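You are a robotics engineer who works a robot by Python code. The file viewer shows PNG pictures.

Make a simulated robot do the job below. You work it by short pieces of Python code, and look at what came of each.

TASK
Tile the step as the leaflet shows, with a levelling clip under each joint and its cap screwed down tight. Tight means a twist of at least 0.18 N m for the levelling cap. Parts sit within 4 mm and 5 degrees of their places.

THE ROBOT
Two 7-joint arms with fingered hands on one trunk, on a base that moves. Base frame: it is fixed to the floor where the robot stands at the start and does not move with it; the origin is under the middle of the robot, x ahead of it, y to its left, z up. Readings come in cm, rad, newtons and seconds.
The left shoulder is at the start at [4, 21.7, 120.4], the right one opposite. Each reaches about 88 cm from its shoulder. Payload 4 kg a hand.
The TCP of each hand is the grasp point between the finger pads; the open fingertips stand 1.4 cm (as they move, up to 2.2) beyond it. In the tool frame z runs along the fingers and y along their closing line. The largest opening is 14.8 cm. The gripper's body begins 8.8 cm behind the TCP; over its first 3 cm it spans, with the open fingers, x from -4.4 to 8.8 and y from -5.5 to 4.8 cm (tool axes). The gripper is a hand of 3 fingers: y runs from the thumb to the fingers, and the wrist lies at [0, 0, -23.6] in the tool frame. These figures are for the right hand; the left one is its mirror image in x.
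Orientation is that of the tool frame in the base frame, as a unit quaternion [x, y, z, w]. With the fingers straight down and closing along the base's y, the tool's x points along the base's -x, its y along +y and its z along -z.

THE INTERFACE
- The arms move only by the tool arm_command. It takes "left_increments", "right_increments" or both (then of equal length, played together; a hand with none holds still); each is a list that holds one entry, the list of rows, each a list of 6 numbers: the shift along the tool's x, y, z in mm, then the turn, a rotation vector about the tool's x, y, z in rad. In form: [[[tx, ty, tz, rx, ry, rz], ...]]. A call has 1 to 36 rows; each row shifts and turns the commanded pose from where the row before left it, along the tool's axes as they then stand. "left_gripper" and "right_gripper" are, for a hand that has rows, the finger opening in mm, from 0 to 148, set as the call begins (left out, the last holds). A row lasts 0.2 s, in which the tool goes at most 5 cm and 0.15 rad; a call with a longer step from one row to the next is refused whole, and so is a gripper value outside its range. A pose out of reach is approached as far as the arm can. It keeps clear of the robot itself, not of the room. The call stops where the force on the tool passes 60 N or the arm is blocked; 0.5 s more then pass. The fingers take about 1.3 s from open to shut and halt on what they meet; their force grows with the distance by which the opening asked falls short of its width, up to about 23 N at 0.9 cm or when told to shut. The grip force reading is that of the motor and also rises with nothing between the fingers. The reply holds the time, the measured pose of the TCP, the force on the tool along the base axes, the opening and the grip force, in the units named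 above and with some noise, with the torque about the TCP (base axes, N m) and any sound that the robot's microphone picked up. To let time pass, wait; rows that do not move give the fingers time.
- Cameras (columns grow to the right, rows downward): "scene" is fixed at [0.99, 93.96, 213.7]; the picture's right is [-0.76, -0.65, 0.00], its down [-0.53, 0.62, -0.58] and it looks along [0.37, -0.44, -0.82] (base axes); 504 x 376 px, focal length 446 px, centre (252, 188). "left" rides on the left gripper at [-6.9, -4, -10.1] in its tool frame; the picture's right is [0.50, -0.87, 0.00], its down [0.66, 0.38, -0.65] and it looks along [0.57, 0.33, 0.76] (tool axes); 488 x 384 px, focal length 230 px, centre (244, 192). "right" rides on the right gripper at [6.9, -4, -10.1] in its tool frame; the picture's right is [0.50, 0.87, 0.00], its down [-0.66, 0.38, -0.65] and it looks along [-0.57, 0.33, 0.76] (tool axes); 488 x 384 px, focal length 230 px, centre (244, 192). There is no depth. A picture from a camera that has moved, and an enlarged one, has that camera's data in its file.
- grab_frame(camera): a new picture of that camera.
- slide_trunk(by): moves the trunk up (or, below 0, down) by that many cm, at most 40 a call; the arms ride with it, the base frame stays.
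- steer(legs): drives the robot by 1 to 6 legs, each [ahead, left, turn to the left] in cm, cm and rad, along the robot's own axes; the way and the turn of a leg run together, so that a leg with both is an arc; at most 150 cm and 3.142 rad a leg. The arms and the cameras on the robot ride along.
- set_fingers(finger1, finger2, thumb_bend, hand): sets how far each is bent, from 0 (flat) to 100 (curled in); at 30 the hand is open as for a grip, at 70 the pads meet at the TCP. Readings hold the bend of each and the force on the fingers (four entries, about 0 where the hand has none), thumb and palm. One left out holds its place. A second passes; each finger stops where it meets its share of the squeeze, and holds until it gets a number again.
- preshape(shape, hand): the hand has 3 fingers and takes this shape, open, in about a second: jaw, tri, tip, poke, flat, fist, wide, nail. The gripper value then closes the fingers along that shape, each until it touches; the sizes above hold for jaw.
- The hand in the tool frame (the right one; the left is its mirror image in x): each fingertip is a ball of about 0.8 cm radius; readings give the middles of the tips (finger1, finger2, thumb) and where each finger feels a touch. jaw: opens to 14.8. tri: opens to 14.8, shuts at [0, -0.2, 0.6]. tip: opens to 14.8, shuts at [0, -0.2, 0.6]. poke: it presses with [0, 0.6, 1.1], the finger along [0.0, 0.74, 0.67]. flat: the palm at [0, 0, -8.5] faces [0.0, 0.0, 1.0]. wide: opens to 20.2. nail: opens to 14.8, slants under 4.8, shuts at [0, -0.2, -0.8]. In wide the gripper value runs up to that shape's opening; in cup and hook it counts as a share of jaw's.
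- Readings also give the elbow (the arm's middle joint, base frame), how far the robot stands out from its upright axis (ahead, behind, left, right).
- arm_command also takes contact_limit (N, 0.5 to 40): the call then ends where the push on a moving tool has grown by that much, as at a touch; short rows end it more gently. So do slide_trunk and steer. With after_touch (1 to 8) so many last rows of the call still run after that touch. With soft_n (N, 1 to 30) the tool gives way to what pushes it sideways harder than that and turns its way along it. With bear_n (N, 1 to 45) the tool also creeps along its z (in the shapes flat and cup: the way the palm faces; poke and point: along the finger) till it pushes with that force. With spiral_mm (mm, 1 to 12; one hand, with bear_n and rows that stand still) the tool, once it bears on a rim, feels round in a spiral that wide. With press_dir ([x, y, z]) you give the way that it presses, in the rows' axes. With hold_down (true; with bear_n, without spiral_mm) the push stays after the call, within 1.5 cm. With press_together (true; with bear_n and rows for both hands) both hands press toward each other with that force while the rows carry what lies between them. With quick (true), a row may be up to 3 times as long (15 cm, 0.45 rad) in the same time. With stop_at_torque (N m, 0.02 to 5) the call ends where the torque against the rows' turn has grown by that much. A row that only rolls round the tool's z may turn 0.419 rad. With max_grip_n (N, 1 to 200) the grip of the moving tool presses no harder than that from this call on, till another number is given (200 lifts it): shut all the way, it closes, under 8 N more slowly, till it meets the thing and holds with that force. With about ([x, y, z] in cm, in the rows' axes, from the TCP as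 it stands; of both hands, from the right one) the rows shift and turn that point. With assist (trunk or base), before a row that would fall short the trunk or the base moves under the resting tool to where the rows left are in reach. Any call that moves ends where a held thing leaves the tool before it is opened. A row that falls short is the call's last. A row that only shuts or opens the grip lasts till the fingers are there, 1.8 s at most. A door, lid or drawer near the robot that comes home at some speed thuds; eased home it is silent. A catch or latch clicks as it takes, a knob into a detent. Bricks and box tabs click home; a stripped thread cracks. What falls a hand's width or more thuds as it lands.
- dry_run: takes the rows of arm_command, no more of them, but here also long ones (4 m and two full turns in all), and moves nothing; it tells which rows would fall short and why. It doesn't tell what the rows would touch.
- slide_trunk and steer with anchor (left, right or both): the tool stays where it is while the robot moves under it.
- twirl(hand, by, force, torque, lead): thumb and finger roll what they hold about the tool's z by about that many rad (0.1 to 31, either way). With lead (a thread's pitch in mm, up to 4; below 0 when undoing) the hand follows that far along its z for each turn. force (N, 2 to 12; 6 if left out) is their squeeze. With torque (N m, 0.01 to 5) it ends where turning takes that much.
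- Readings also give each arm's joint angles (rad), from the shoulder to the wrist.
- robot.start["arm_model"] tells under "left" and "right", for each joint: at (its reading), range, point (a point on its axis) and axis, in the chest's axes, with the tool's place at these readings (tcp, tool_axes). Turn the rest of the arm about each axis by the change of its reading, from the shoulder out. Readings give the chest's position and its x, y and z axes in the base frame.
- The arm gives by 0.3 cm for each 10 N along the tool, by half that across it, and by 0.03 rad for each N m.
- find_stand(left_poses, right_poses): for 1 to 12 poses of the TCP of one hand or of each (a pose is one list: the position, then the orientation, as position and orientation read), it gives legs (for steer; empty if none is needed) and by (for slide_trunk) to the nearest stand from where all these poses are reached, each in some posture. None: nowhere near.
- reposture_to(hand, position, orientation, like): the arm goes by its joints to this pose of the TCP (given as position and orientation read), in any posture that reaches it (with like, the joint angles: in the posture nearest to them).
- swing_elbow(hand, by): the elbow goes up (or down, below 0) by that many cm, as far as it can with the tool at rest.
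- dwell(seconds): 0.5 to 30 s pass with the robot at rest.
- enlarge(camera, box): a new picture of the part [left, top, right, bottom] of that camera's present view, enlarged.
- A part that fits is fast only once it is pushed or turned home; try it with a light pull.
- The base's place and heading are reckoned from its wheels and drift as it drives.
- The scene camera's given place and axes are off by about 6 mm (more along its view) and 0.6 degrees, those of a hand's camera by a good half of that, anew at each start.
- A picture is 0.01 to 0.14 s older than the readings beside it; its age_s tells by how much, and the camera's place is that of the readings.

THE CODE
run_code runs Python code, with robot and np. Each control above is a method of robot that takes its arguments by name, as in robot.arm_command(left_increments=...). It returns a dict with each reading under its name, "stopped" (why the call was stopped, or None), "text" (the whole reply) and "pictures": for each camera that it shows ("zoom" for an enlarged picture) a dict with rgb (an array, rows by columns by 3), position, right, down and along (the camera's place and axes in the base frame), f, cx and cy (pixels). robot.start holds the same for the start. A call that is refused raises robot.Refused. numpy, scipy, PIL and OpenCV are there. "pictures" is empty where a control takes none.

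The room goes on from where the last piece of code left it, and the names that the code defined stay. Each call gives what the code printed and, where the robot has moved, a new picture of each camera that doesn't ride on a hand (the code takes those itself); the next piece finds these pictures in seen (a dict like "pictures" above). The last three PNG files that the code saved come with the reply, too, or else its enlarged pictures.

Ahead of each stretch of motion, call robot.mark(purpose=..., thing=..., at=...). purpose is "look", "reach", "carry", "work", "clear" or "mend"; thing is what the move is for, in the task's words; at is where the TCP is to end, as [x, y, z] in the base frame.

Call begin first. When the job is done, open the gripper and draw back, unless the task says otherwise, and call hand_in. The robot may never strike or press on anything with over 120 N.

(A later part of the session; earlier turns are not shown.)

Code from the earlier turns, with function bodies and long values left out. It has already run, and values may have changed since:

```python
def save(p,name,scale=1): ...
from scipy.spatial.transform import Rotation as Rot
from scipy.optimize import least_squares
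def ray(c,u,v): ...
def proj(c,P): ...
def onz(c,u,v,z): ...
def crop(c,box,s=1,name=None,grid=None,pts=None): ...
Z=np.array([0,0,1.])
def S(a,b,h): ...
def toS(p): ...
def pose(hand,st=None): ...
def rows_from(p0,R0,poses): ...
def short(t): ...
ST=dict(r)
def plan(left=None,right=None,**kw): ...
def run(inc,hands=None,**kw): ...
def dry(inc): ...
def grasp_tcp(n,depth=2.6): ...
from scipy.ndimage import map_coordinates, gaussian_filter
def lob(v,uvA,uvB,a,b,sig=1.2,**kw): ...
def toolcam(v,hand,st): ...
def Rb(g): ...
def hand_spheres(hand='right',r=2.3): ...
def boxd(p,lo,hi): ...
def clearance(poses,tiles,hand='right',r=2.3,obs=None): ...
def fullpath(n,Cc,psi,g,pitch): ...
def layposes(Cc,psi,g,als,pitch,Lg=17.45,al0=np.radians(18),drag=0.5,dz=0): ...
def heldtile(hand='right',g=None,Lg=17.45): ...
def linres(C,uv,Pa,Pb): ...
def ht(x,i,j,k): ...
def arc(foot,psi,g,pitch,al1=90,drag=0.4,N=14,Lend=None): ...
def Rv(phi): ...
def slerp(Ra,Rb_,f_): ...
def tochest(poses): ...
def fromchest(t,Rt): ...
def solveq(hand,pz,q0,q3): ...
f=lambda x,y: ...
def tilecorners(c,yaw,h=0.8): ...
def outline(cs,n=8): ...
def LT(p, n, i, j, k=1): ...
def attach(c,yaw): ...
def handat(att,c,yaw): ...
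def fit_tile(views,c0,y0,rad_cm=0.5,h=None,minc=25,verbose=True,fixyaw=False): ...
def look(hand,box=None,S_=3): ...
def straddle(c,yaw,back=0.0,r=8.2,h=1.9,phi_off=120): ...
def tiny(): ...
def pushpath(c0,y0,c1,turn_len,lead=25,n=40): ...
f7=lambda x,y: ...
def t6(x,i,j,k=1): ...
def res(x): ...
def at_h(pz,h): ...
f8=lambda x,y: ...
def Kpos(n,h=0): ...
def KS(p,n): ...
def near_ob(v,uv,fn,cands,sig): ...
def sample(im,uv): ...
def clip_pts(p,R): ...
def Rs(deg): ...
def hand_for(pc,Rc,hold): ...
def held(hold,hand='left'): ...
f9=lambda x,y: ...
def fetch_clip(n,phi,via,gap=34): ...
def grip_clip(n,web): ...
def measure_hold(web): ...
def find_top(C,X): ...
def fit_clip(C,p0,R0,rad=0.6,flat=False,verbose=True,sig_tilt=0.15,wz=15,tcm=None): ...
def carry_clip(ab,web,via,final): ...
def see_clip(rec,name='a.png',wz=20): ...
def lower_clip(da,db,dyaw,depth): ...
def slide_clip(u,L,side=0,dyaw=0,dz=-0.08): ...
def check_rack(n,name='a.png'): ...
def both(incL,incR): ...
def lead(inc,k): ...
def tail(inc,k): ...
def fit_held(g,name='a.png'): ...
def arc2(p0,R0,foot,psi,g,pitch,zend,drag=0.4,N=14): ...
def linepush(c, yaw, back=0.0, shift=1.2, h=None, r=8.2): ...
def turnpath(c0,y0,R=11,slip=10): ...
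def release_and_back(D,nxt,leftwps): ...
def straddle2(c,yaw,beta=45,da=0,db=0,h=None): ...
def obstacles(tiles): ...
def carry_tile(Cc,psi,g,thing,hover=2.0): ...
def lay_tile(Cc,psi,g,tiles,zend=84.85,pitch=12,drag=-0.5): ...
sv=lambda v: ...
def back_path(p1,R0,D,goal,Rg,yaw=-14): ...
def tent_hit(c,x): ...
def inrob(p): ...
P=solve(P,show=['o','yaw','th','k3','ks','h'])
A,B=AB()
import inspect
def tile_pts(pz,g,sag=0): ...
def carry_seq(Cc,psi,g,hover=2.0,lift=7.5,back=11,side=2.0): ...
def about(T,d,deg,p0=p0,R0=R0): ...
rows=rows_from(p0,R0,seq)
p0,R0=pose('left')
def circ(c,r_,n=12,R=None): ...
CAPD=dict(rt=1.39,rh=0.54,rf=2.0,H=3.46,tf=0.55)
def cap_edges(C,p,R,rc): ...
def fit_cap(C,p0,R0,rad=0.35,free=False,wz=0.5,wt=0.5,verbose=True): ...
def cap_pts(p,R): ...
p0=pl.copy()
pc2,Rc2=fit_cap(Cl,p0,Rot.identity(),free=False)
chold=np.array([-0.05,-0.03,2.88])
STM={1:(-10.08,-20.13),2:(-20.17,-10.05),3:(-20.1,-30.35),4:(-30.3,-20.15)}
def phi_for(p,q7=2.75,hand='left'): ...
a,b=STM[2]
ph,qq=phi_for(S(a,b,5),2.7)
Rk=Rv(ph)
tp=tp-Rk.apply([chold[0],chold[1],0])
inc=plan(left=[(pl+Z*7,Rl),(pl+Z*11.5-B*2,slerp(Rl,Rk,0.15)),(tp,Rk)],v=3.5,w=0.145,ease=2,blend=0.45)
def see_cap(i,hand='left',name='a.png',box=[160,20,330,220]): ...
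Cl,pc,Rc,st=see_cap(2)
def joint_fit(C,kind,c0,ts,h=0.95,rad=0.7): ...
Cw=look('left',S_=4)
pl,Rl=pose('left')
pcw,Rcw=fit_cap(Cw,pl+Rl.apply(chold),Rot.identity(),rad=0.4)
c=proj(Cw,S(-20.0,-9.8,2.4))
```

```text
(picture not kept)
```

```python
st=onz(Cw,984.5,467.5,P['oz']+3.1); print(toS(st))
def jref(C,kind,ts,t0):
    J=joint_fit(C,kind,-20.1,ts)
    if len(J)==0: return None
    m=(J[:,1]+J[:,2])/2
    return float(np.polyval(np.polyfit(J[:,0],m,1),t0)) if len(J)>3 and np.ptp(J[:,0])>3 else float(m.mean())
ra=jref(Cw,'a',np.arange(-18,-2,0.7),-10); rb=jref(Cw,'b',np.arange(-19,-2,0.5),-14); rel=toS(st)[:2]-[ra,rb]; print(ra,rb,rel)
d=st-pcw; d[2]+=0.5; pl,Rl=pose('left')
r=run(plan(left=[(pl+d*[1,1,0.4],Rl),(pl+d,Rl)],v=1.0,ease=2))
Cw=look('left',S_=4); pl,Rl=pose('left'); pcw,Rcw=fit_cap(Cw,pl+Rl.apply(chold),Rot.identity(),rad=0.5)
print(joint_fit(Cw,'a',-20.1,np.arange(-18,-1,2.0)).round(2)); print(joint_fit(Cw,'b',-20.1,np.arange(-26,-1,1.0)).round(2))
ra2=jref(Cw,'a',np.arange(-18,-2,0.7),-10); rb2=jref(Cw,'b',np.arange(-19,-2,0.5),-14); print(ra2,rb2)
if ra2 and rb2: print('stem-cap',np.array([ra2,rb2])+rel-toS(pcw)[:2])
crop(Cw,[0,0,1952,1536],0.5,'a.png'); tiny()
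```

```text
[-19.901  -9.733   3.1  ]
-19.929547136801034 -19.920991734071237 [ 0.029 10.188]
t 259.8 stopped: None | 
left S [-20.09  -9.7    6.83] F [0.2, 0.5, -0.3] M [0.0, -0.02, -0.02] gap 2.44 grip 13.6 ff [12.1, 14.1, 0.1, 0.0, 10.9, 0.0] q [1.39, 0.78, -1.46, 1.76, -2.33, 1.93, 2.58]
   left_touch [[-1.1, 0.73, 0.49], [1.09, 0.7, 0.54], [0.1, -1.33, 0.43]]
   left joints allow a turn about the tool's z of [5.76, -0.698]
cap [-20.022  -9.811   3.963] tilt a,b [ 0.17 -0.02] [46 30 29] mad 0.45 radii [1.405 0.541 2.013]
[[ -8.   -20.14 -19.83]
 [ -6.   -20.13 -19.83]
 [ -4.   -20.12 -19.82]
 [ -2.   -20.11 -19.82]]
[[-26.   -20.35 -20.  ]
 [-25.   -20.37 -20.01]
 [-24.   -20.39 -20.01]
 [-23.   -20.41 -20.03]
 [-22.   -20.43 -20.04]
 [-21.   -20.45 -20.05]
 [-14.   -20.31 -19.97]
 [-13.   -20.31 -19.98]
 [-12.   -20.32 -19.98]
 [-11.   -20.32 -19.98]
 [ -8.   -20.33 -20.01]
 [ -7.   -20.32 -20.02]
 [ -6.   -20.33 -20.02]
 [ -5.   -20.33 -20.02]
 [ -4.   -20.34 -20.03]
 [ -3.   -20.35 -20.03]
 [ -2.   -20.35 -20.03]]
-20.001071428571446 -20.137181818181816
stem-cap [ 0.05  -0.138]
at 260 s; pictures: scene, a.png, t.png
```

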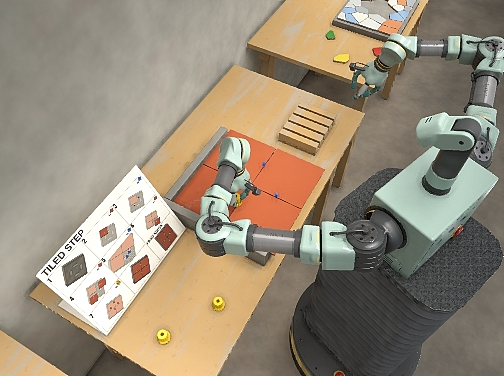

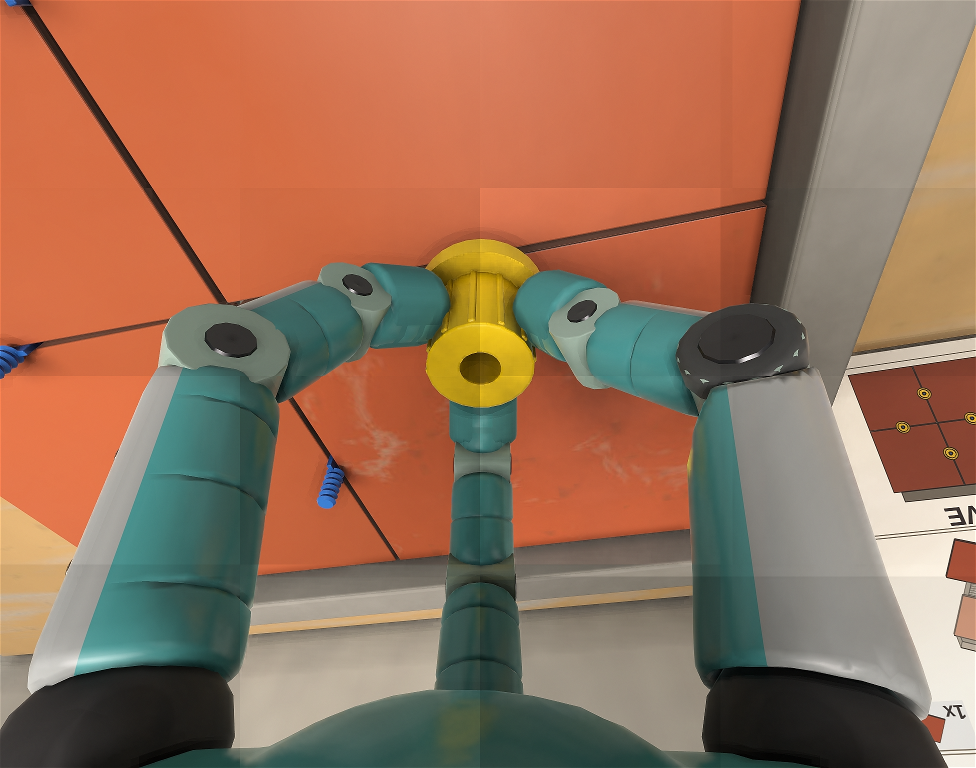

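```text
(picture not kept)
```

```python
def red_edge(C,kind,c0,ts,sgn,h=0.95,rad=0.6):
    """edge of a tile's top: red on the side -sgn"""
    im=C['rgb'].astype(np.float32); H,W=im.shape[:2]; out=[]
    for t in ts:
        ds=np.linspace(-rad,rad,121)*sgn; X=np.array([S(c0+d,t,h) if kind=='a' else S(t,c0+d,h) for d in ds])
        if ((X-C['position'])@C['along']).min()<2: continue
        uv=proj(C,X)
        if uv.min()<2 or uv[:,0].max()>W-2 or uv[:,1].max()>H-2: continue
        pr=sample(im,uv); red=(pr[:,0]>1.3*pr[:,1])&(pr[:,1]-pr[:,2]<0.7*(pr[:,0]-pr[:,1]))
        if not red[:8].all() or red[-5:].any() or (pr[:,1]>pr[:,0]*1.1).any(): continue
        f=pr[:,0]-pr[:,1]; i=np.where(f<0.7*f[:8].mean())[0].min(); out.append((t,c0+ds[i]))
    return np.array(out)
print(red_edge(Cw,'b',0,np.arange(-27,-1,1.5),1).round(2)); print(red_edge(Cw,'a',0,np.arange(-30,-1,2.5),1).round(2)); print(toS(Cw['position']))
tiny()
```

```text
[[-24.    -0.09]
 [-22.5   -0.1 ]
 [-21.    -0.11]
 [-19.5   -0.03]
 [-18.    -0.03]
 [-16.5   -0.04]]
[[-30.     0.13]
 [-27.5    0.14]
 [-25.     0.15]
 [-22.5    0.15]
 [-20.     0.15]
 [-17.5    0.16]
 [-10.     0.18]
 [ -7.5    0.19]
 [ -5.     0.19]
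 [ -2.5    0.19]]
[-27.343  -8.006  16.741]
at 260 s; pictures: t.png
```

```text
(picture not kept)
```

```python
pl,Rl=pose('left'); q=pl+A*0.05-B*0.12
r=run(plan(left=[(q-Z*0.2,Rl),(q-Z*3.2,Rl)],v=0.2,ease=0),contact_limit=3)
Cw=look('left',S_=4); pl,Rl=pose('left'); pcw,Rcw=fit_cap(Cw,pl+Rl.apply(chold),Rot.identity(),rad=0.5)
ra2=jref(Cw,'a',np.arange(-18,-2,0.7),-10); rb2=jref(Cw,'b',np.arange(-19,-2,0.5),-14); print(ra2,rb2)
if ra2 and rb2: print('stem-cap',np.array([ra2,rb2])+rel-toS(pcw)[:2])
Cs=look('scene',box=[210,165,270,225],S_=6); save(Cs,'b.png',2)
crop(Cw,[700,350,1250,900],1.5,'a.png'); tiny()
```

```text
t 262.7 stopped: stopped in row 12 (left hand): the force on the tool changed by as much as was asked; the commanded pose now lies on the row's line, as far along as the tool got | 
left S [-20.26  -9.91   5.04] F [0.0, -0.5, 1.3] M [-0.05, -0.02, 0.0] gap 2.36 grip 14.1 ff [11.9, 14.7, 0.0, 0.0, 11.2, 0.0] q [1.35, 0.77, -1.46, 1.74, -2.34, 1.9, 2.59]
   left_touch [[-1.13, 0.89, 0.54], [1.19, 0.71, 0.66], [0.13, -1.32, 0.44]]
   left joints allow a turn about the tool's z of [5.76, -0.698]
   stopped in row 12 (left hand) the force on the tool changed by as much as was asked; the commanded pose now lies on the row's line, as far along as the tool got
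cap [-19.824  -9.866   2.149] tilt a,b [-0.14  0.07] [46 30 30] mad 0.43 radii [1.405 0.541 2.013]
-19.892102040816336 -20.00804412864623
stem-cap [-0.039  0.046]
at 263 s; pictures: scene, b.png, a.png, t.png
```

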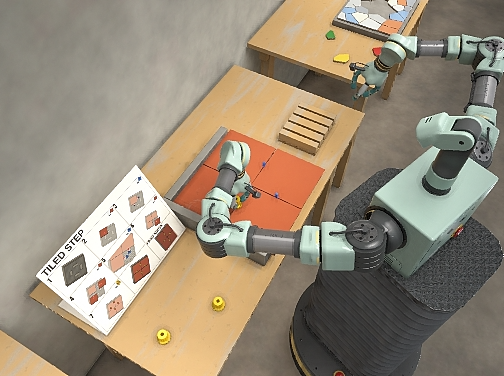

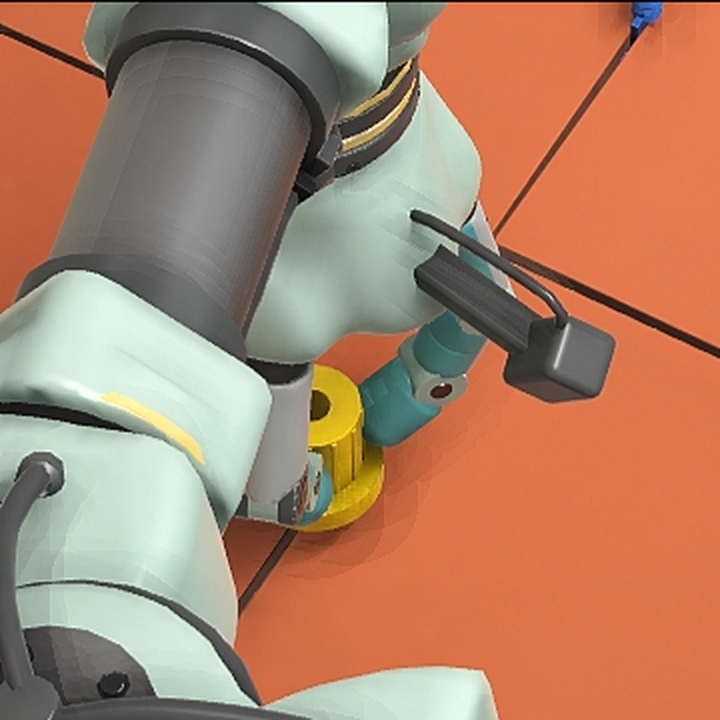

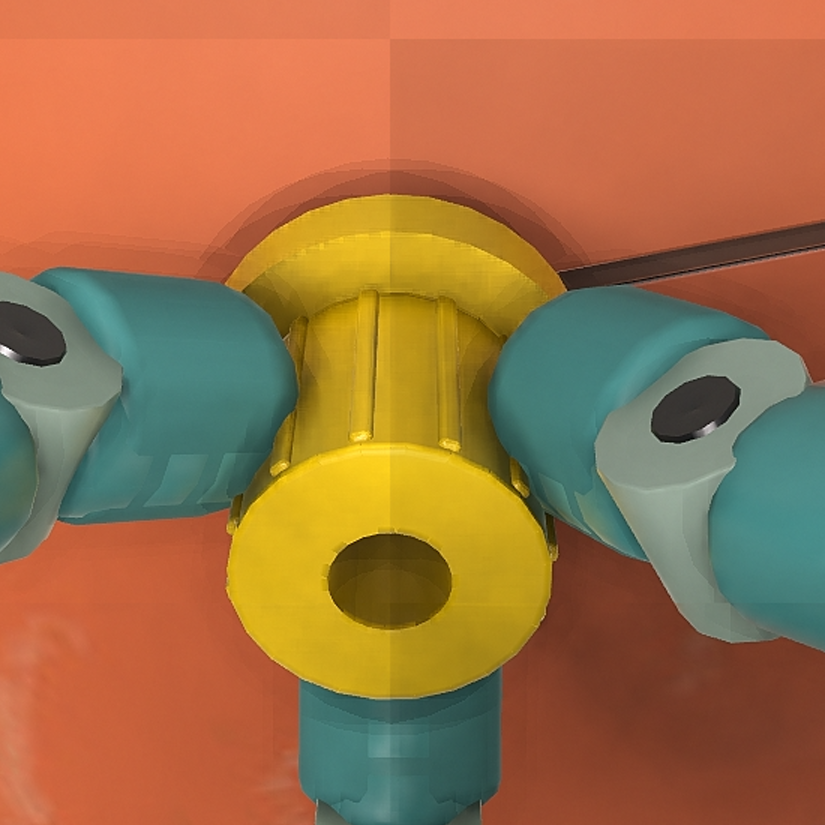

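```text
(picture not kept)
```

```python
robot.mark(purpose='work',thing='screw the levelling cap down',at=S(*STM[2],3.85).round(1).tolist())
z0=pose('left')[0][2]
r=run({'left_increments':[[[0,0,0,0,0,0.15]]+[[0,0,0,0,0,0.3]]*17+[[0,0,0,0,0,0.15]]]},bear_n=4,stop_at_torque=0.2)
print(r['text'][-700:]); print('dz',pose('left')[0][2]-z0)
Cw=look('left',S_=4); pl,Rl=pose('left'); pcw,Rcw=fit_cap(Cw,pl+Rl.apply(chold),Rot.identity(),rad=0.5); print(Rl.inv().apply(pcw-pl))
crop(Cw,[0,0,1952,1536],0.5,'a.png'); tiny()
```

```text
t 267.1 stopped: None | 
left S [-20.15  -9.83   4.61] F [-1.3, -0.6, 3.2] M [0.01, 0.03, 0.01] gap 2.46 grip 14.1 ff [12.8, 15.5, 0.0, 0.0, 12.5, 0.0] q [1.77, 0.7, -2.11, 1.74, -1.87, 1.35, -2.57]
   left_touch [[-1.1, 0.89, 0.5], [1.12, 0.69, 0.51], [0.05, -1.38, 0.45]]
   left joints allow a turn about the tool's z of [0.349, -6.109]
 [0.2, 0.0, 0.7]
right_moment: [0.02, 0.02, 0.03]
right_finger_gap: 3.78
right_grip_force: 0.2
right_shape: jaw
right_bend: [60.0, 60.0, 60.0]
right_finger forces: [0.0, 0.1, 0.1, 0.0, 0.0, 0.0]
right_fingertips: [[2.26, 1.24, 0.63], [-2.42, 1.3, 0.59], [0.01, -2.68, 0.59]]
right_joint angles: [2.112, 1.121, -2.166, 1.864, -1.857, 1.276, -1.585]
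right_elbow: [16.52, -38.68, 127.34]
left joints allow a turn about the tool's z of: [0.349, -6.109]
trunk travel left (down, up): [-36.7, 13.9]
robot x, y, heading: [5.26, 17.71, -0.164]
stands out: [57.0, 27.6, 51.1, 61.2]
chest position: [5.23, 17.34, 119.7]
chest axes: [[0.9871, -0.1601, -0.0018], [0.1601, 0.9871, 0.0005], [0.0017, -0.0008, 1.0]]
dz -0.4299999999999926
cap [-20.072  -9.676   1.742] tilt a,b [-0.01  0.03] [44 30 29] mad 0.35 radii [1.405 0.541 2.013]
[0.164 0.013 2.869]
at 267 s; pictures: scene, a.png, t.png
```

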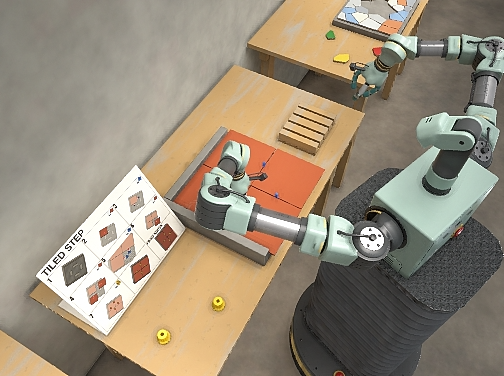

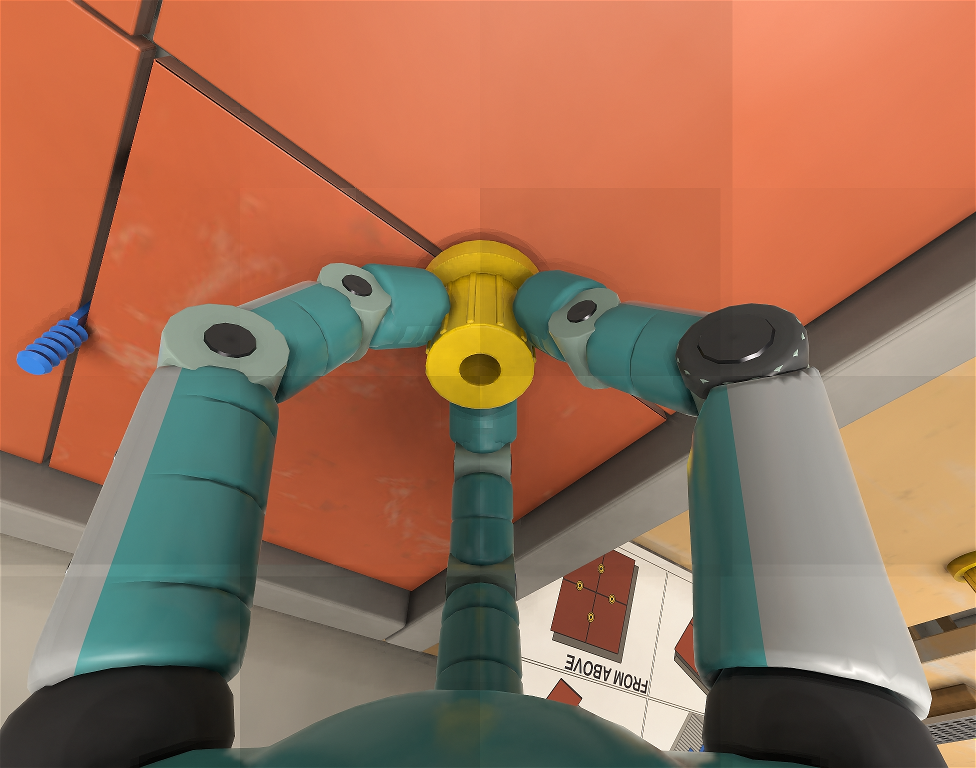

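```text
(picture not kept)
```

```python
def rewind(hand='left',ang=5.5,gap=40,up=0.8):
    n=int(np.ceil((ang-0.4)/0.415)); rows=[[0.]*6,[0,0,-up,0,0,-0.2]]+[[0,0,0,0,0,-(ang-0.4)/n]]*n+[[0,0,0,0,0,-0.2]]
    return run({hand+'_increments':[rows]},**{hand+'_gripper':gap})
def stroke(hand='left',ang=5.5,step=0.3,tq=0.1,close=True,grip=14,bear=3):
    n=int(np.ceil((ang-step)/step)); rows=([[0.]*6]*2 if close else [])+[[0,0,0,0,0,step/2]]+[[0,0,0,0,0,(ang-step)/n]]*n+[[0,0,0,0,0,step/2]]
    R0=pose(hand)[1]; z0=pose(hand)[0][2]; kw={hand+'_gripper':0,'max_grip_n':grip} if close else {}
    r=run({hand+'_increments':[rows]},bear_n=bear,stop_at_torque=tq,**kw)
    print('dz %.2f'%(pose(hand)[0][2]-z0),'turned %.2f (mod 2pi)'%((R0.inv()*pose(hand)[1]).as_rotvec()[2]%(2*np.pi))); return r
def cap_now(hand='left',name='a.png'):
    C=look(hand,S_=4); pl,Rl=pose(hand); pc,Rc=fit_cap(C,pl+Rl.apply(chold),Rot.identity(),rad=0.5); print('in hand',Rl.inv().apply(pc-pl).round(2))
    crop(C,[0,0,1952,1536],0.5,name); return C,pc,Rc
rewind(); stroke(); Cw,pcw,Rcw=cap_now(); tiny()
```

```text
t 271.8 stopped: None | 
left S [-20.13  -9.82   4.56] F [0.1, -0.1, -0.4] M [0.0, -0.02, 0.01] gap 3.91 grip 0.1 ff [0.0, 0.1, 0.0, 0.0, 0.0, 0.0] q [1.3, 0.76, -1.39, 1.74, -2.4, 1.95, 2.66]
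   left joints allow a turn about the tool's z of [5.934, -0.698]
t 278.2 stopped: None | 
left S [-20.29  -9.96   4.17] F [-2.3, -0.6, 1.1] M [-0.01, 0.03, 0.02] gap 2.08 grip 14.4 ff [12.2, 14.8, 0.0, 0.0, 13.7, 0.0] q [1.75, 0.7, -2.09, 1.74, -1.88, 1.36, -2.56]
   left_touch [[-1.08, 0.83, 0.59], [1.24, 0.73, 0.67], [0.17, -1.29, 0.62]]
   left joints allow a turn about the tool's z of [0.349, -6.109]
dz -0.39 turned 5.50 (mod 2pi)
cap [-19.842  -9.726   1.429] tilt a,b [ 0.07 -0.  ] [47 30 26] mad 0.62 radii [1.405 0.541 2.013]
in hand [0.37 0.34 2.74]
at 278 s; pictures: scene, a.png, t.png
```

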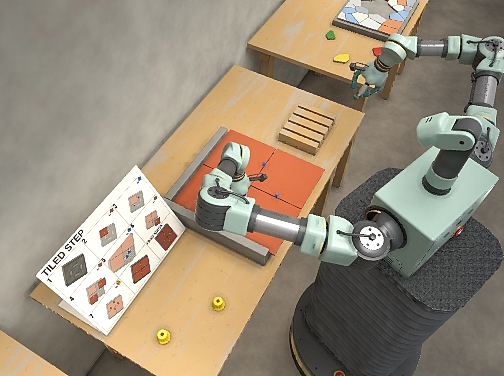

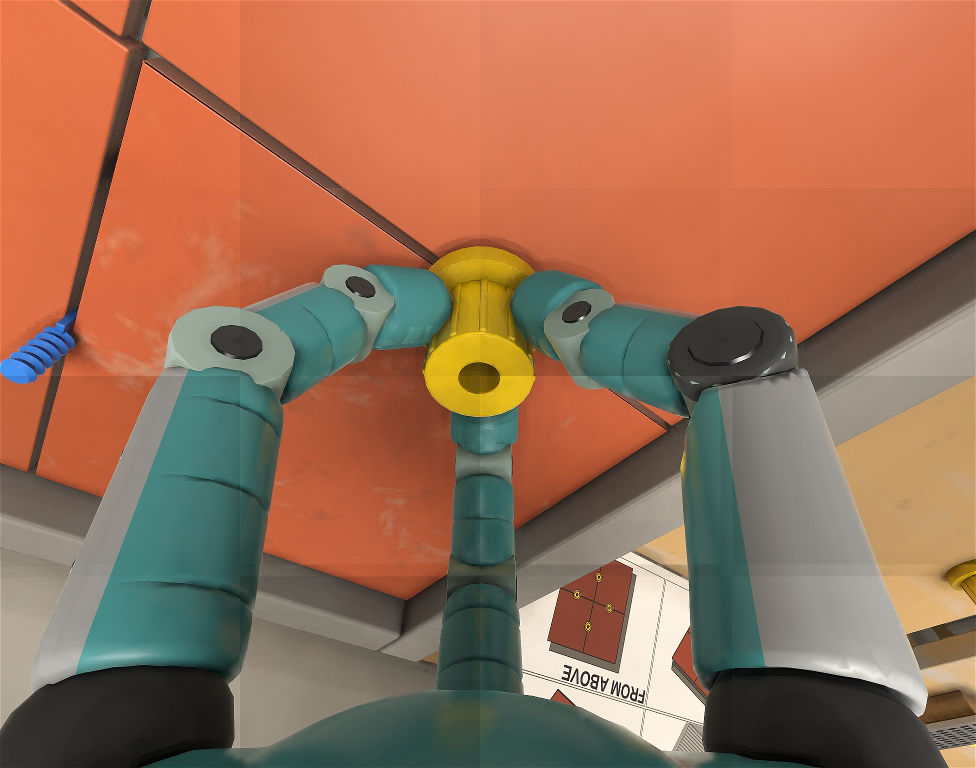

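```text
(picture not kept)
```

```python
rewind(up=1.2); r=stroke(step=0.22,tq=0.1); Cw,pcw,Rcw=cap_now(); tiny()
```

```text
t 282.8 stopped: None | 
left S [-20.28  -9.98   4.22] F [0.1, -0.7, 1.2] M [0.01, -0.03, 0.01] gap 3.98 grip 0.0 ff [0.0, 0.1, 0.0, 0.0, 0.0, 0.0] q [1.27, 0.76, -1.36, 1.73, -2.43, 1.97, 2.65]
   left joints allow a turn about the tool's z of [5.934, -0.698]
t 290.5 stopped: None | 
left S [-20.4   -9.92   3.66] F [0.5, -0.1, 1.7] M [0.02, 0.02, 0.06] gap 2.26 grip 14.2 ff [12.1, 14.2, 0.1, 0.0, 12.8, 0.0] q [1.73, 0.7, -2.09, 1.73, -1.9, 1.36, -2.56]
   left_touch [[-1.07, 0.76, 0.42], [1.1, 0.82, 0.54], [0.16, -1.23, 0.56]]
   left joints allow a turn about the tool's z of [0.349, -6.109]
dz -0.56 turned 5.51 (mod 2pi)
cap [-19.925  -9.805   1.137] tilt a,b [-0.66  0.42] [47 30 20] mad 0.79 radii [1.405 0.541 2.013]
in hand [0.27 0.39 2.52]
at 290 s; pictures: scene, a.png, t.png
```

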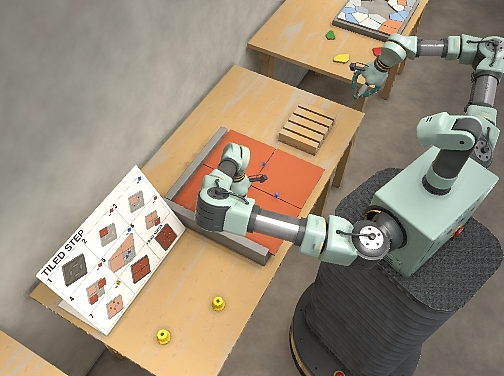

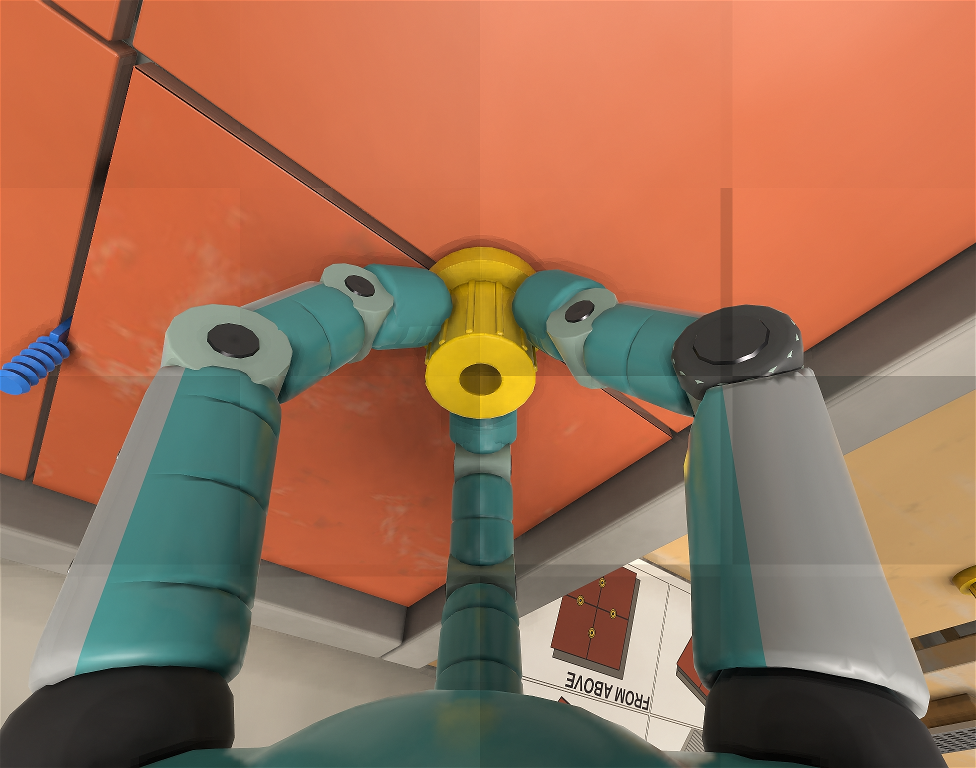

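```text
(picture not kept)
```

```python
rewind(ang=4.2,up=2.5)
rows=[[0.]*6]*2+[[0,0,0,0,0,0.1]]*32
R0=pose('left')[1]
r=run({'left_increments':[rows]},left_gripper=0,max_grip_n=20,bear_n=2,stop_at_torque=0.2)
print('turned',(R0.inv()*pose('left')[1]).as_rotvec()[2]%(2*np.pi))
Cw,pcw,Rcw=cap_now(); tiny()
```

```text
Traceback (most recent call last):
  File "code132", line 2, in <module>
    rewind(ang=4.2,up=2.5)
    ~~~~~~^^^^^^^^^^^^^^^^
  File "code130", line 4, in rewind
    return run({hand+'_increments':[rows]},**{hand+'_gripper':gap})
  File "code19", line 109, in run
    r=robot.arm_command(**inc,**kw); ST.update(r); brief(r,hands or [k.split('_')[0] for k in inc]); return r
Refused: row 2 steps farther than a row can; nothing moved
at 290 s; pictures: scene
```

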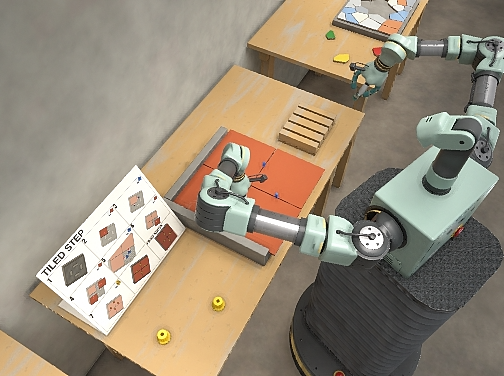

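```python
def rewind(hand='left',ang=5.5,gap=40,up=2.0):
    n=int(np.ceil((ang-0.4)/0.415)); rows=[[0.]*6,[0,0,0,0,0,-0.2]]+[[0,0,-up/n,0,0,-(ang-0.4)/n]]*n+[[0,0,0,0,0,-0.2]]
    return run({hand+'_increments':[rows]},**{hand+'_gripper':gap})
rewind(ang=4.2,up=2.5)
rows=[[0.]*6]*2+[[0,0,0,0,0,0.1]]*32
R0=pose('left')[1]
r=run({'left_increments':[rows]},left_gripper=0,max_grip_n=20,bear_n=2,stop_at_torque=0.2)
print('turned',(R0.inv()*pose('left')[1]).as_rotvec()[2]%(2*np.pi))
Cw,pcw,Rcw=cap_now(); tiny()
```

```text
t 294.5 stopped: None | 
left S [-20.29  -9.73   3.77] F [-0.8, 0.2, -0.5] M [0.0, 0.0, -0.02] gap 4.04 grip 0.1 ff [0.0, 0.1, 0.0, 0.0, 0.0, 0.1] q [1.38, 0.77, -1.54, 1.73, -2.29, 1.8, 1.44]
   left joints allow a turn about the tool's z of [4.538, -1.92]
t 303.5 stopped: None | 
left S [-20.21  -9.87   3.56] F [1.2, 0.8, 2.1] M [-0.03, 0.03, 0.02] gap 2.27 grip 20.7 ff [17.0, 17.8, 0.0, 0.1, 22.8, 0.0] q [1.66, 0.73, -1.97, 1.73, -1.98, 1.45, -1.59]
   left_touch [[-1.35, 0.47, 0.51], [1.16, 0.53, 0.66], [0.01, -1.39, 0.43]]
   left joints allow a turn about the tool's z of [1.396, -5.061]
turned 3.1928627181921967
cap [-20.188  -9.805   1.075] tilt a,b [-0.55 -0.36] [47 30 26] mad 0.44 radii [1.405 0.541 2.013]
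in hand [0.04 0.06 2.49]
at 304 s; pictures: scene, a.png, t.png
```

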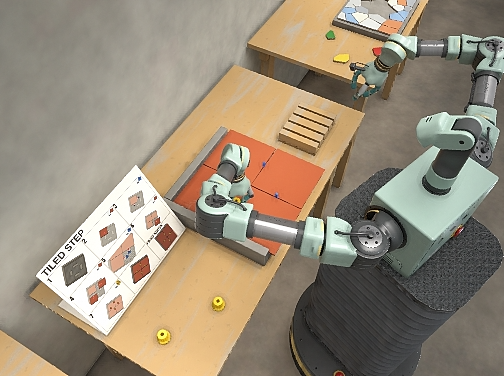

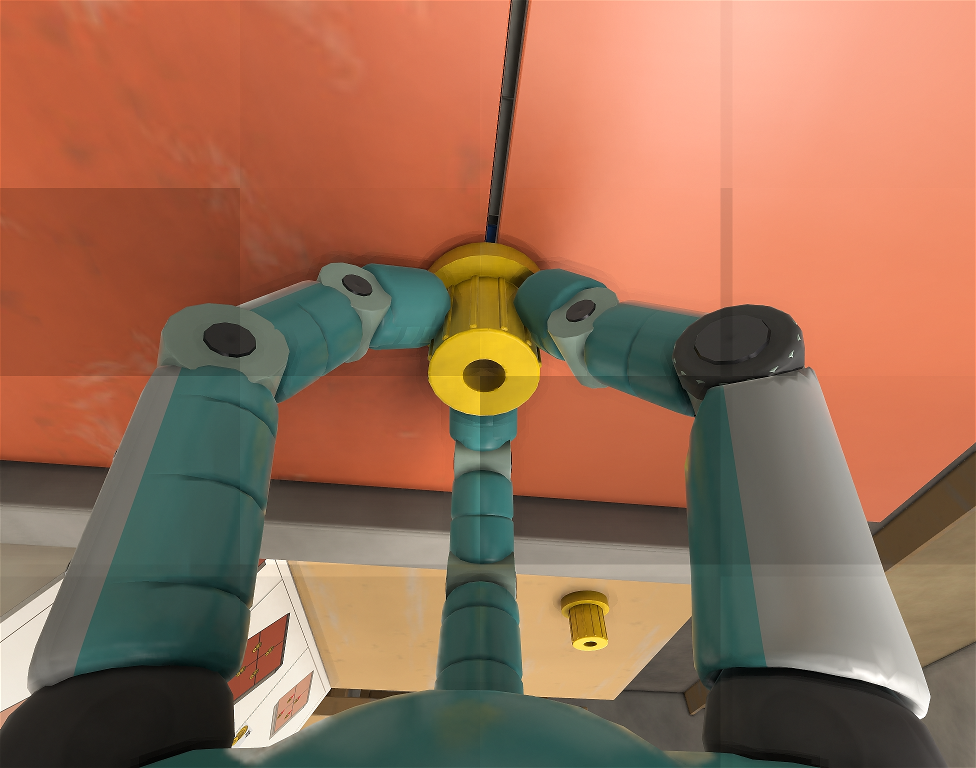

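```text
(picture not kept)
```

```python
z=robot.enlarge(camera='left',box=[204,98,286,162])['pictures']['zoom']; save(z,'a.png',2)
Cs=look('scene',box=[215,180,260,220],S_=6); save(Cs,'b.png',3)
print(red_edge(Cw,'b',0,np.arange(-37,-1,3),1).round(2)); print(joint_fit(Cw,'a',-20.1,np.arange(-22,-1,1.0)).round(2))
tiny()
```

```text
[[-28.     0.02]
 [-25.     0.  ]
 [-19.     0.06]
 [-16.     0.04]
 [-13.    -0.2 ]
 [ -4.     0.02]]
[[-16.   -20.38 -20.  ]
 [-15.   -20.37 -20.  ]
 [-14.   -20.36 -20.  ]
 [-13.   -20.36 -20.  ]]
at 304 s; pictures: a.png, b.png, t.png
```

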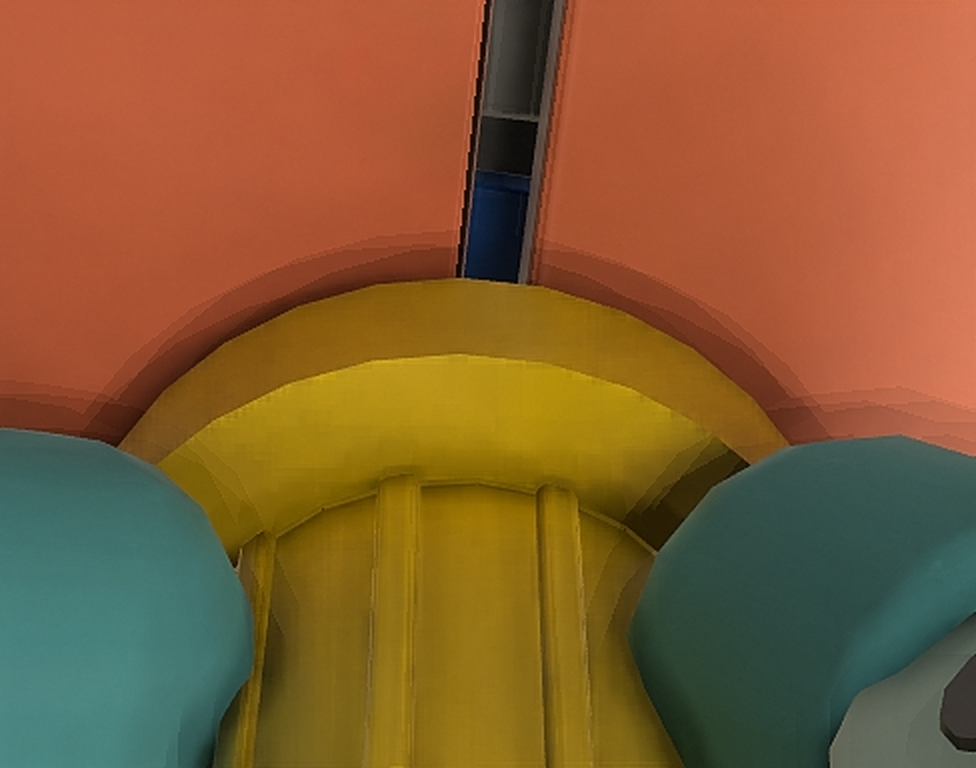

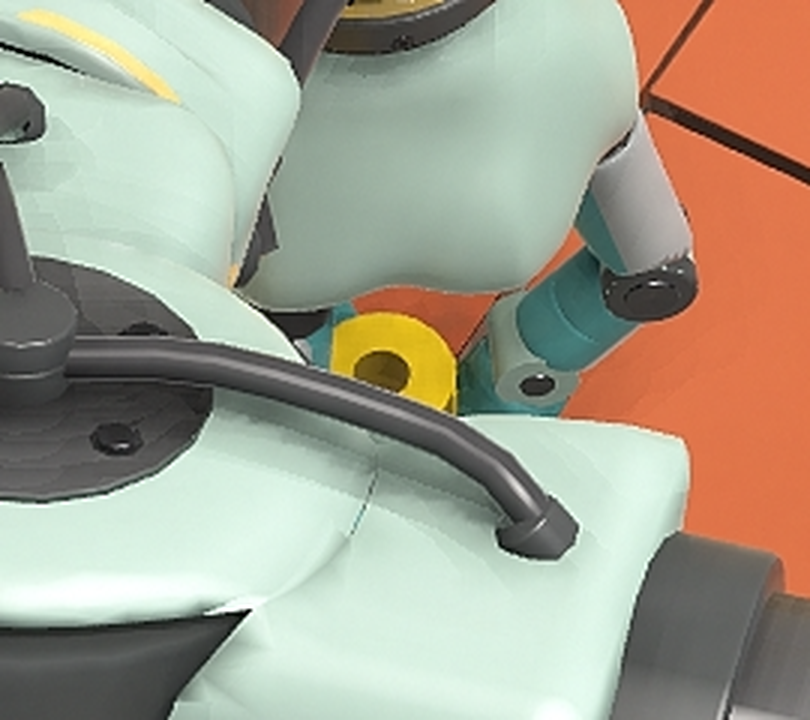

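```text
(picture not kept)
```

```python
R0=pose('left')[1]
r=run({'left_increments':[[[0,0,0,0,0,0.1]]*12]},bear_n=2,stop_at_torque=0.2)
print('turned',(R0.inv()*pose('left')[1]).as_rotvec()[2]%(2*np.pi))
Cw,pcw,Rcw=cap_now(); tiny()
```

```text
t 306.5 stopped: None | 
left S [-20.21  -9.92   3.51] F [3.7, -1.1, 1.7] M [0.0, -0.02, 0.0] gap 2.36 grip 20.1 ff [16.8, 19.3, 0.0, 0.1, 21.6, 0.1] q [1.73, 0.71, -2.09, 1.74, -1.9, 1.35, -2.75]
   left_touch [[-1.31, 0.43, 0.45], [1.23, 0.52, 0.55], [-0.01, -1.36, 0.51]]
   left joints allow a turn about the tool's z of [0.175, -6.283]
turned 1.2005552862972497
cap [-19.978  -9.777   0.993] tilt a,b [-1.44  0.06] [46 30 27] mad 0.61 radii [1.405 0.541 2.013]
in hand [0.24 0.1  2.52]
at 306 s; pictures: scene, a.png, t.png
```

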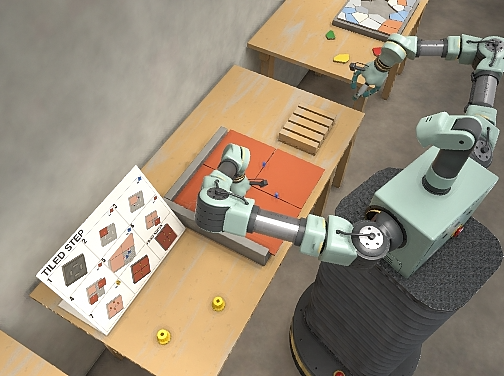

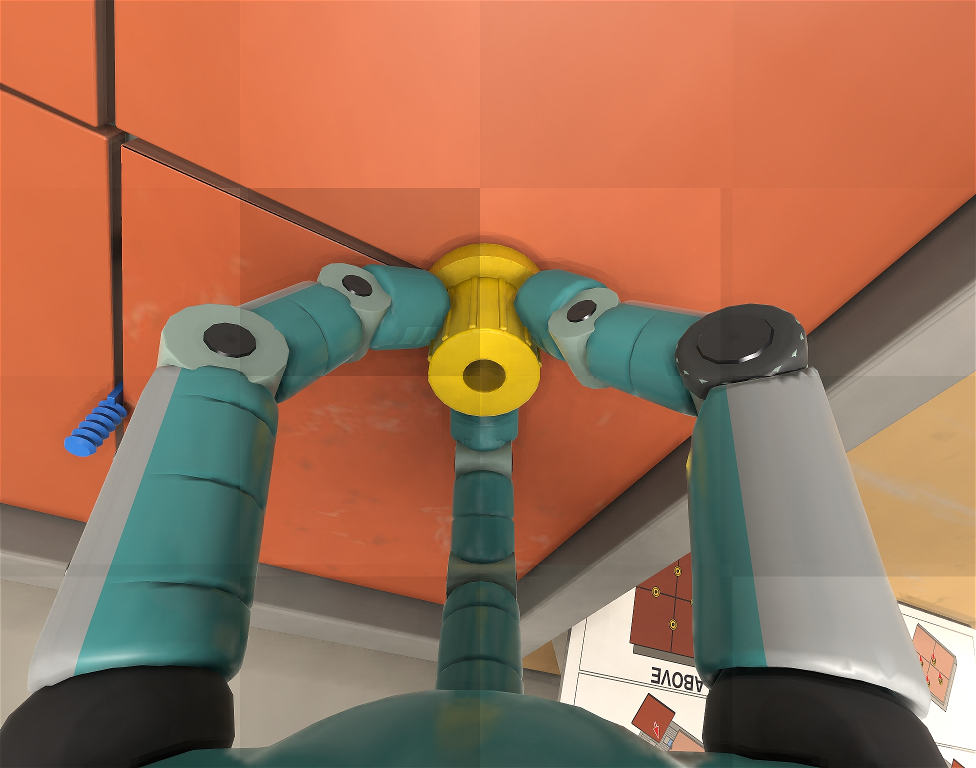

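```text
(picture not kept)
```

```python
J=joint_fit(Cw,'a',-20.1,np.arange(-19,-1,1.0)); print(np.c_[J[:,0],J[:,2]-J[:,1]].round(2).tolist())
Cs=look('scene',box=[170,110,340,260],S_=6)
for c_ in [(-10,-10),(-30.25,-10.03),(-10,-30.25),(-30.3,-30.3)]: fit_tile([Cs],c_,0,rad_cm=0.3)
save(Cs,'b.png'); tiny()
```

```text
[[-19.0, 0.4], [-18.0, 0.4], [-17.0, 0.4], [-16.0, 0.39], [-15.0, 0.38], [-14.0, 0.36]]
tile [-10.029 -10.   ] yaw -0.03 {3: (23, 0.0)} mad 0.001
tile [-30.27  -10.046] yaw -0.35 {0: (2, 0.0), 1: (12, -0.0)} mad 0.000
tile [-10.031 -30.162] yaw -0.06 {1: (1, 0.217), 2: (24, 0.0), 3: (24, -0.001)} mad 0.001
tile [-30.248 -30.19 ] yaw -0.99 {1: (24, 0.001), 2: (24, 0.0)} mad 0.001
at 306 s; pictures: b.png, t.png
```

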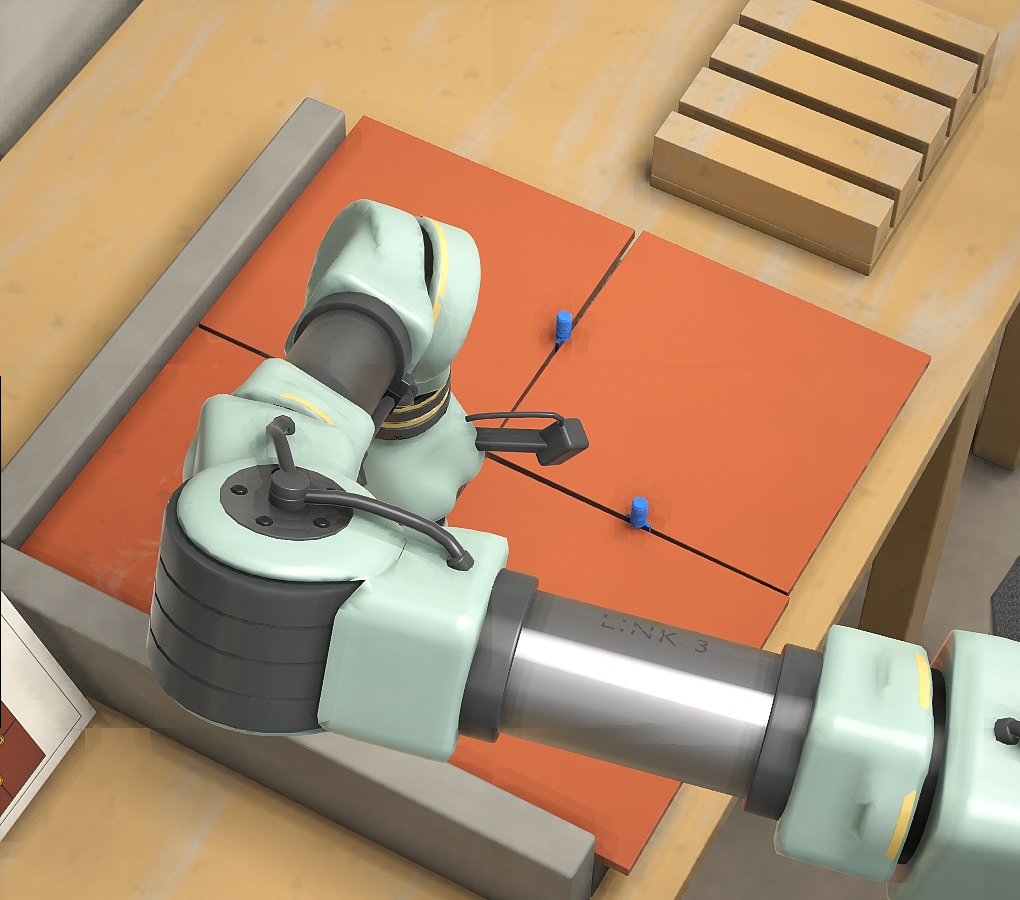

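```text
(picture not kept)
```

```python
def rewind(hand='left',ang=5.5,gap=40,up=2.0,shift=np.zeros(3)):
    n=int(np.ceil((ang-0.4)/0.415)); p0,R0=pose(hand); an=np.cumsum([0,0.2]+[(ang-0.4)/n]*n+[0.2]); fr=np.cumsum([0,0]+[1/n]*n+[0])
    seq=[(p0+(R0.apply([0,0,-up/10])+shift)*f,R0*Rot.from_rotvec([0,0,-a])) for a,f in zip(an,fr)]
    return run({hand+'_increments':[rows_from(p0,R0,seq)]},**{hand+'_gripper':gap})
rewind(ang=5.0,up=2.5,shift=A*0.1)
rows=[[0.]*6]*2+[[0,0,0,0,0,0.12]]*34
R0=pose('left')[1]
r=run({'left_increments':[rows]},left_gripper=0,max_grip_n=18,bear_n=2,stop_at_torque=0.2)
print('turned',(R0.inv()*pose('left')[1]).as_rotvec()[2]%(2*np.pi))
Cw,pcw,Rcw=cap_now(); tiny()
```

```text
t 310.9 stopped: None | 
left S [-20.07  -9.78   3.63] F [0.5, -0.1, -0.3] M [-0.04, -0.02, 0.0] gap 4.06 grip 0.1 ff [0.1, 0.0, 0.0, 0.0, 0.1, 0.0] q [1.29, 0.76, -1.41, 1.72, -2.39, 1.91, 1.97]
   left joints allow a turn about the tool's z of [5.236, -1.396]
t 320.3 stopped: None | 
left S [-20.21  -9.92   3.37] F [-3.8, -1.4, 2.7] M [-0.01, 0.0, 0.06] gap 2.19 grip 18.5 ff [18.6, 17.3, 0.0, 0.0, 16.2, 0.1] q [1.66, 0.73, -1.98, 1.73, -1.97, 1.44, -1.87]
   left_touch [[-1.16, 0.71, 0.45], [1.18, 0.85, 0.5], [-0.04, -1.22, 0.56]]
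   left joints allow a turn about the tool's z of [1.222, -5.411]
turned 4.07939805653843
cap [-19.982  -9.684   0.719] tilt a,b [-0.1  -0.74] [46 30 27] mad 0.46 radii [1.405 0.541 2.013]
in hand [0.13 0.3  2.65]
at 320 s; pictures: scene, a.png, t.png
```

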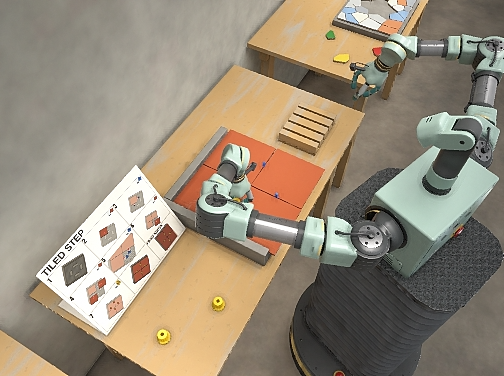

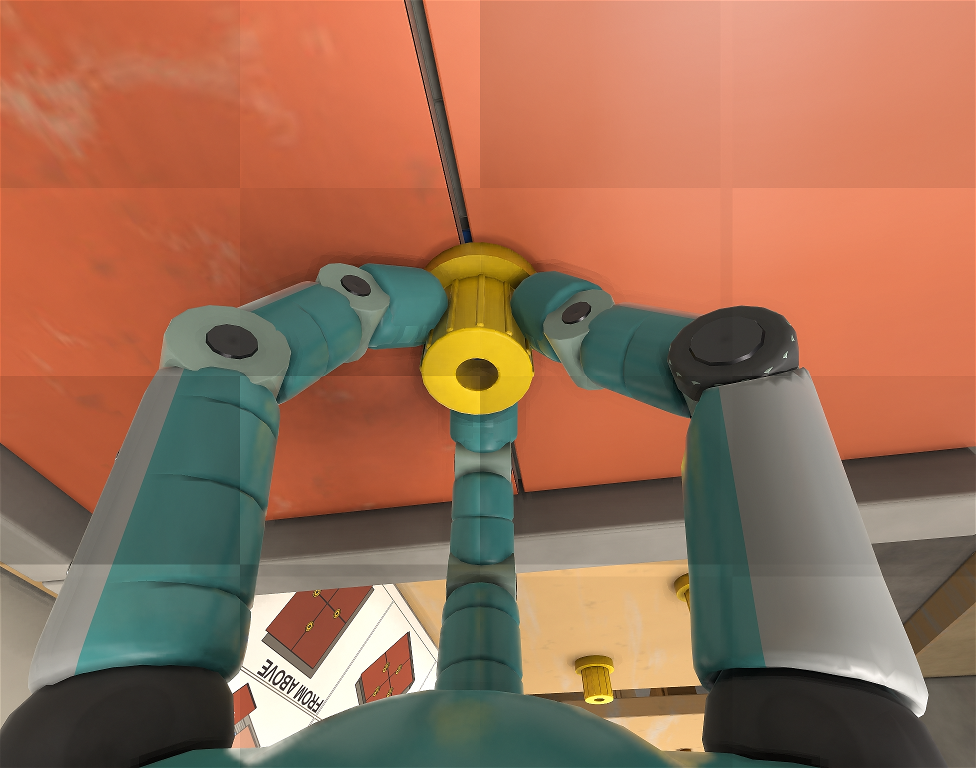

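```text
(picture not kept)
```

```python
R0=pose('left')[1]
r=run({'left_increments':[[[0,0,0,0,0,0.09]]*12]},bear_n=2,stop_at_torque=0.17)
print('turned',(R0.inv()*pose('left')[1]).as_rotvec()[2]%(2*np.pi))
Cw,pcw,Rcw=cap_now(); z=robot.enlarge(camera='left',box=[204,98,286,162])['pictures']['zoom']; save(z,'b.png',2); tiny()
```

```text
t 322.6 stopped: stopped in row 7 (left hand): the torque grew by the amount asked; the commanded pose is now the measured one | 
left S [-20.19  -9.9    3.38] F [-0.3, -2.0, -0.9] M [0.01, 0.0, 0.21] gap 2.19 grip 17.6 ff [19.4, 18.4, 0.0, 0.0, 14.5, 0.1] q [1.69, 0.72, -2.04, 1.73, -1.94, 1.4, -2.36]
   left_touch [[-1.17, 0.77, 0.43], [1.31, 0.7, 0.61], [0.03, -1.2, 0.53]]
   left joints allow a turn about the tool's z of [0.698, -5.934]
   stopped in row 7 (left hand) the torque grew by the amount asked; the commanded pose is now the measured one
turned 0.500198498334692
cap [-19.949  -9.82    0.52 ] tilt a,b [-0.44 -0.48] [46 30 28] mad 0.45 radii [1.405 0.541 2.013]
in hand [0.1  0.23 2.86]
at 323 s; pictures: scene, a.png, b.png, t.png
```

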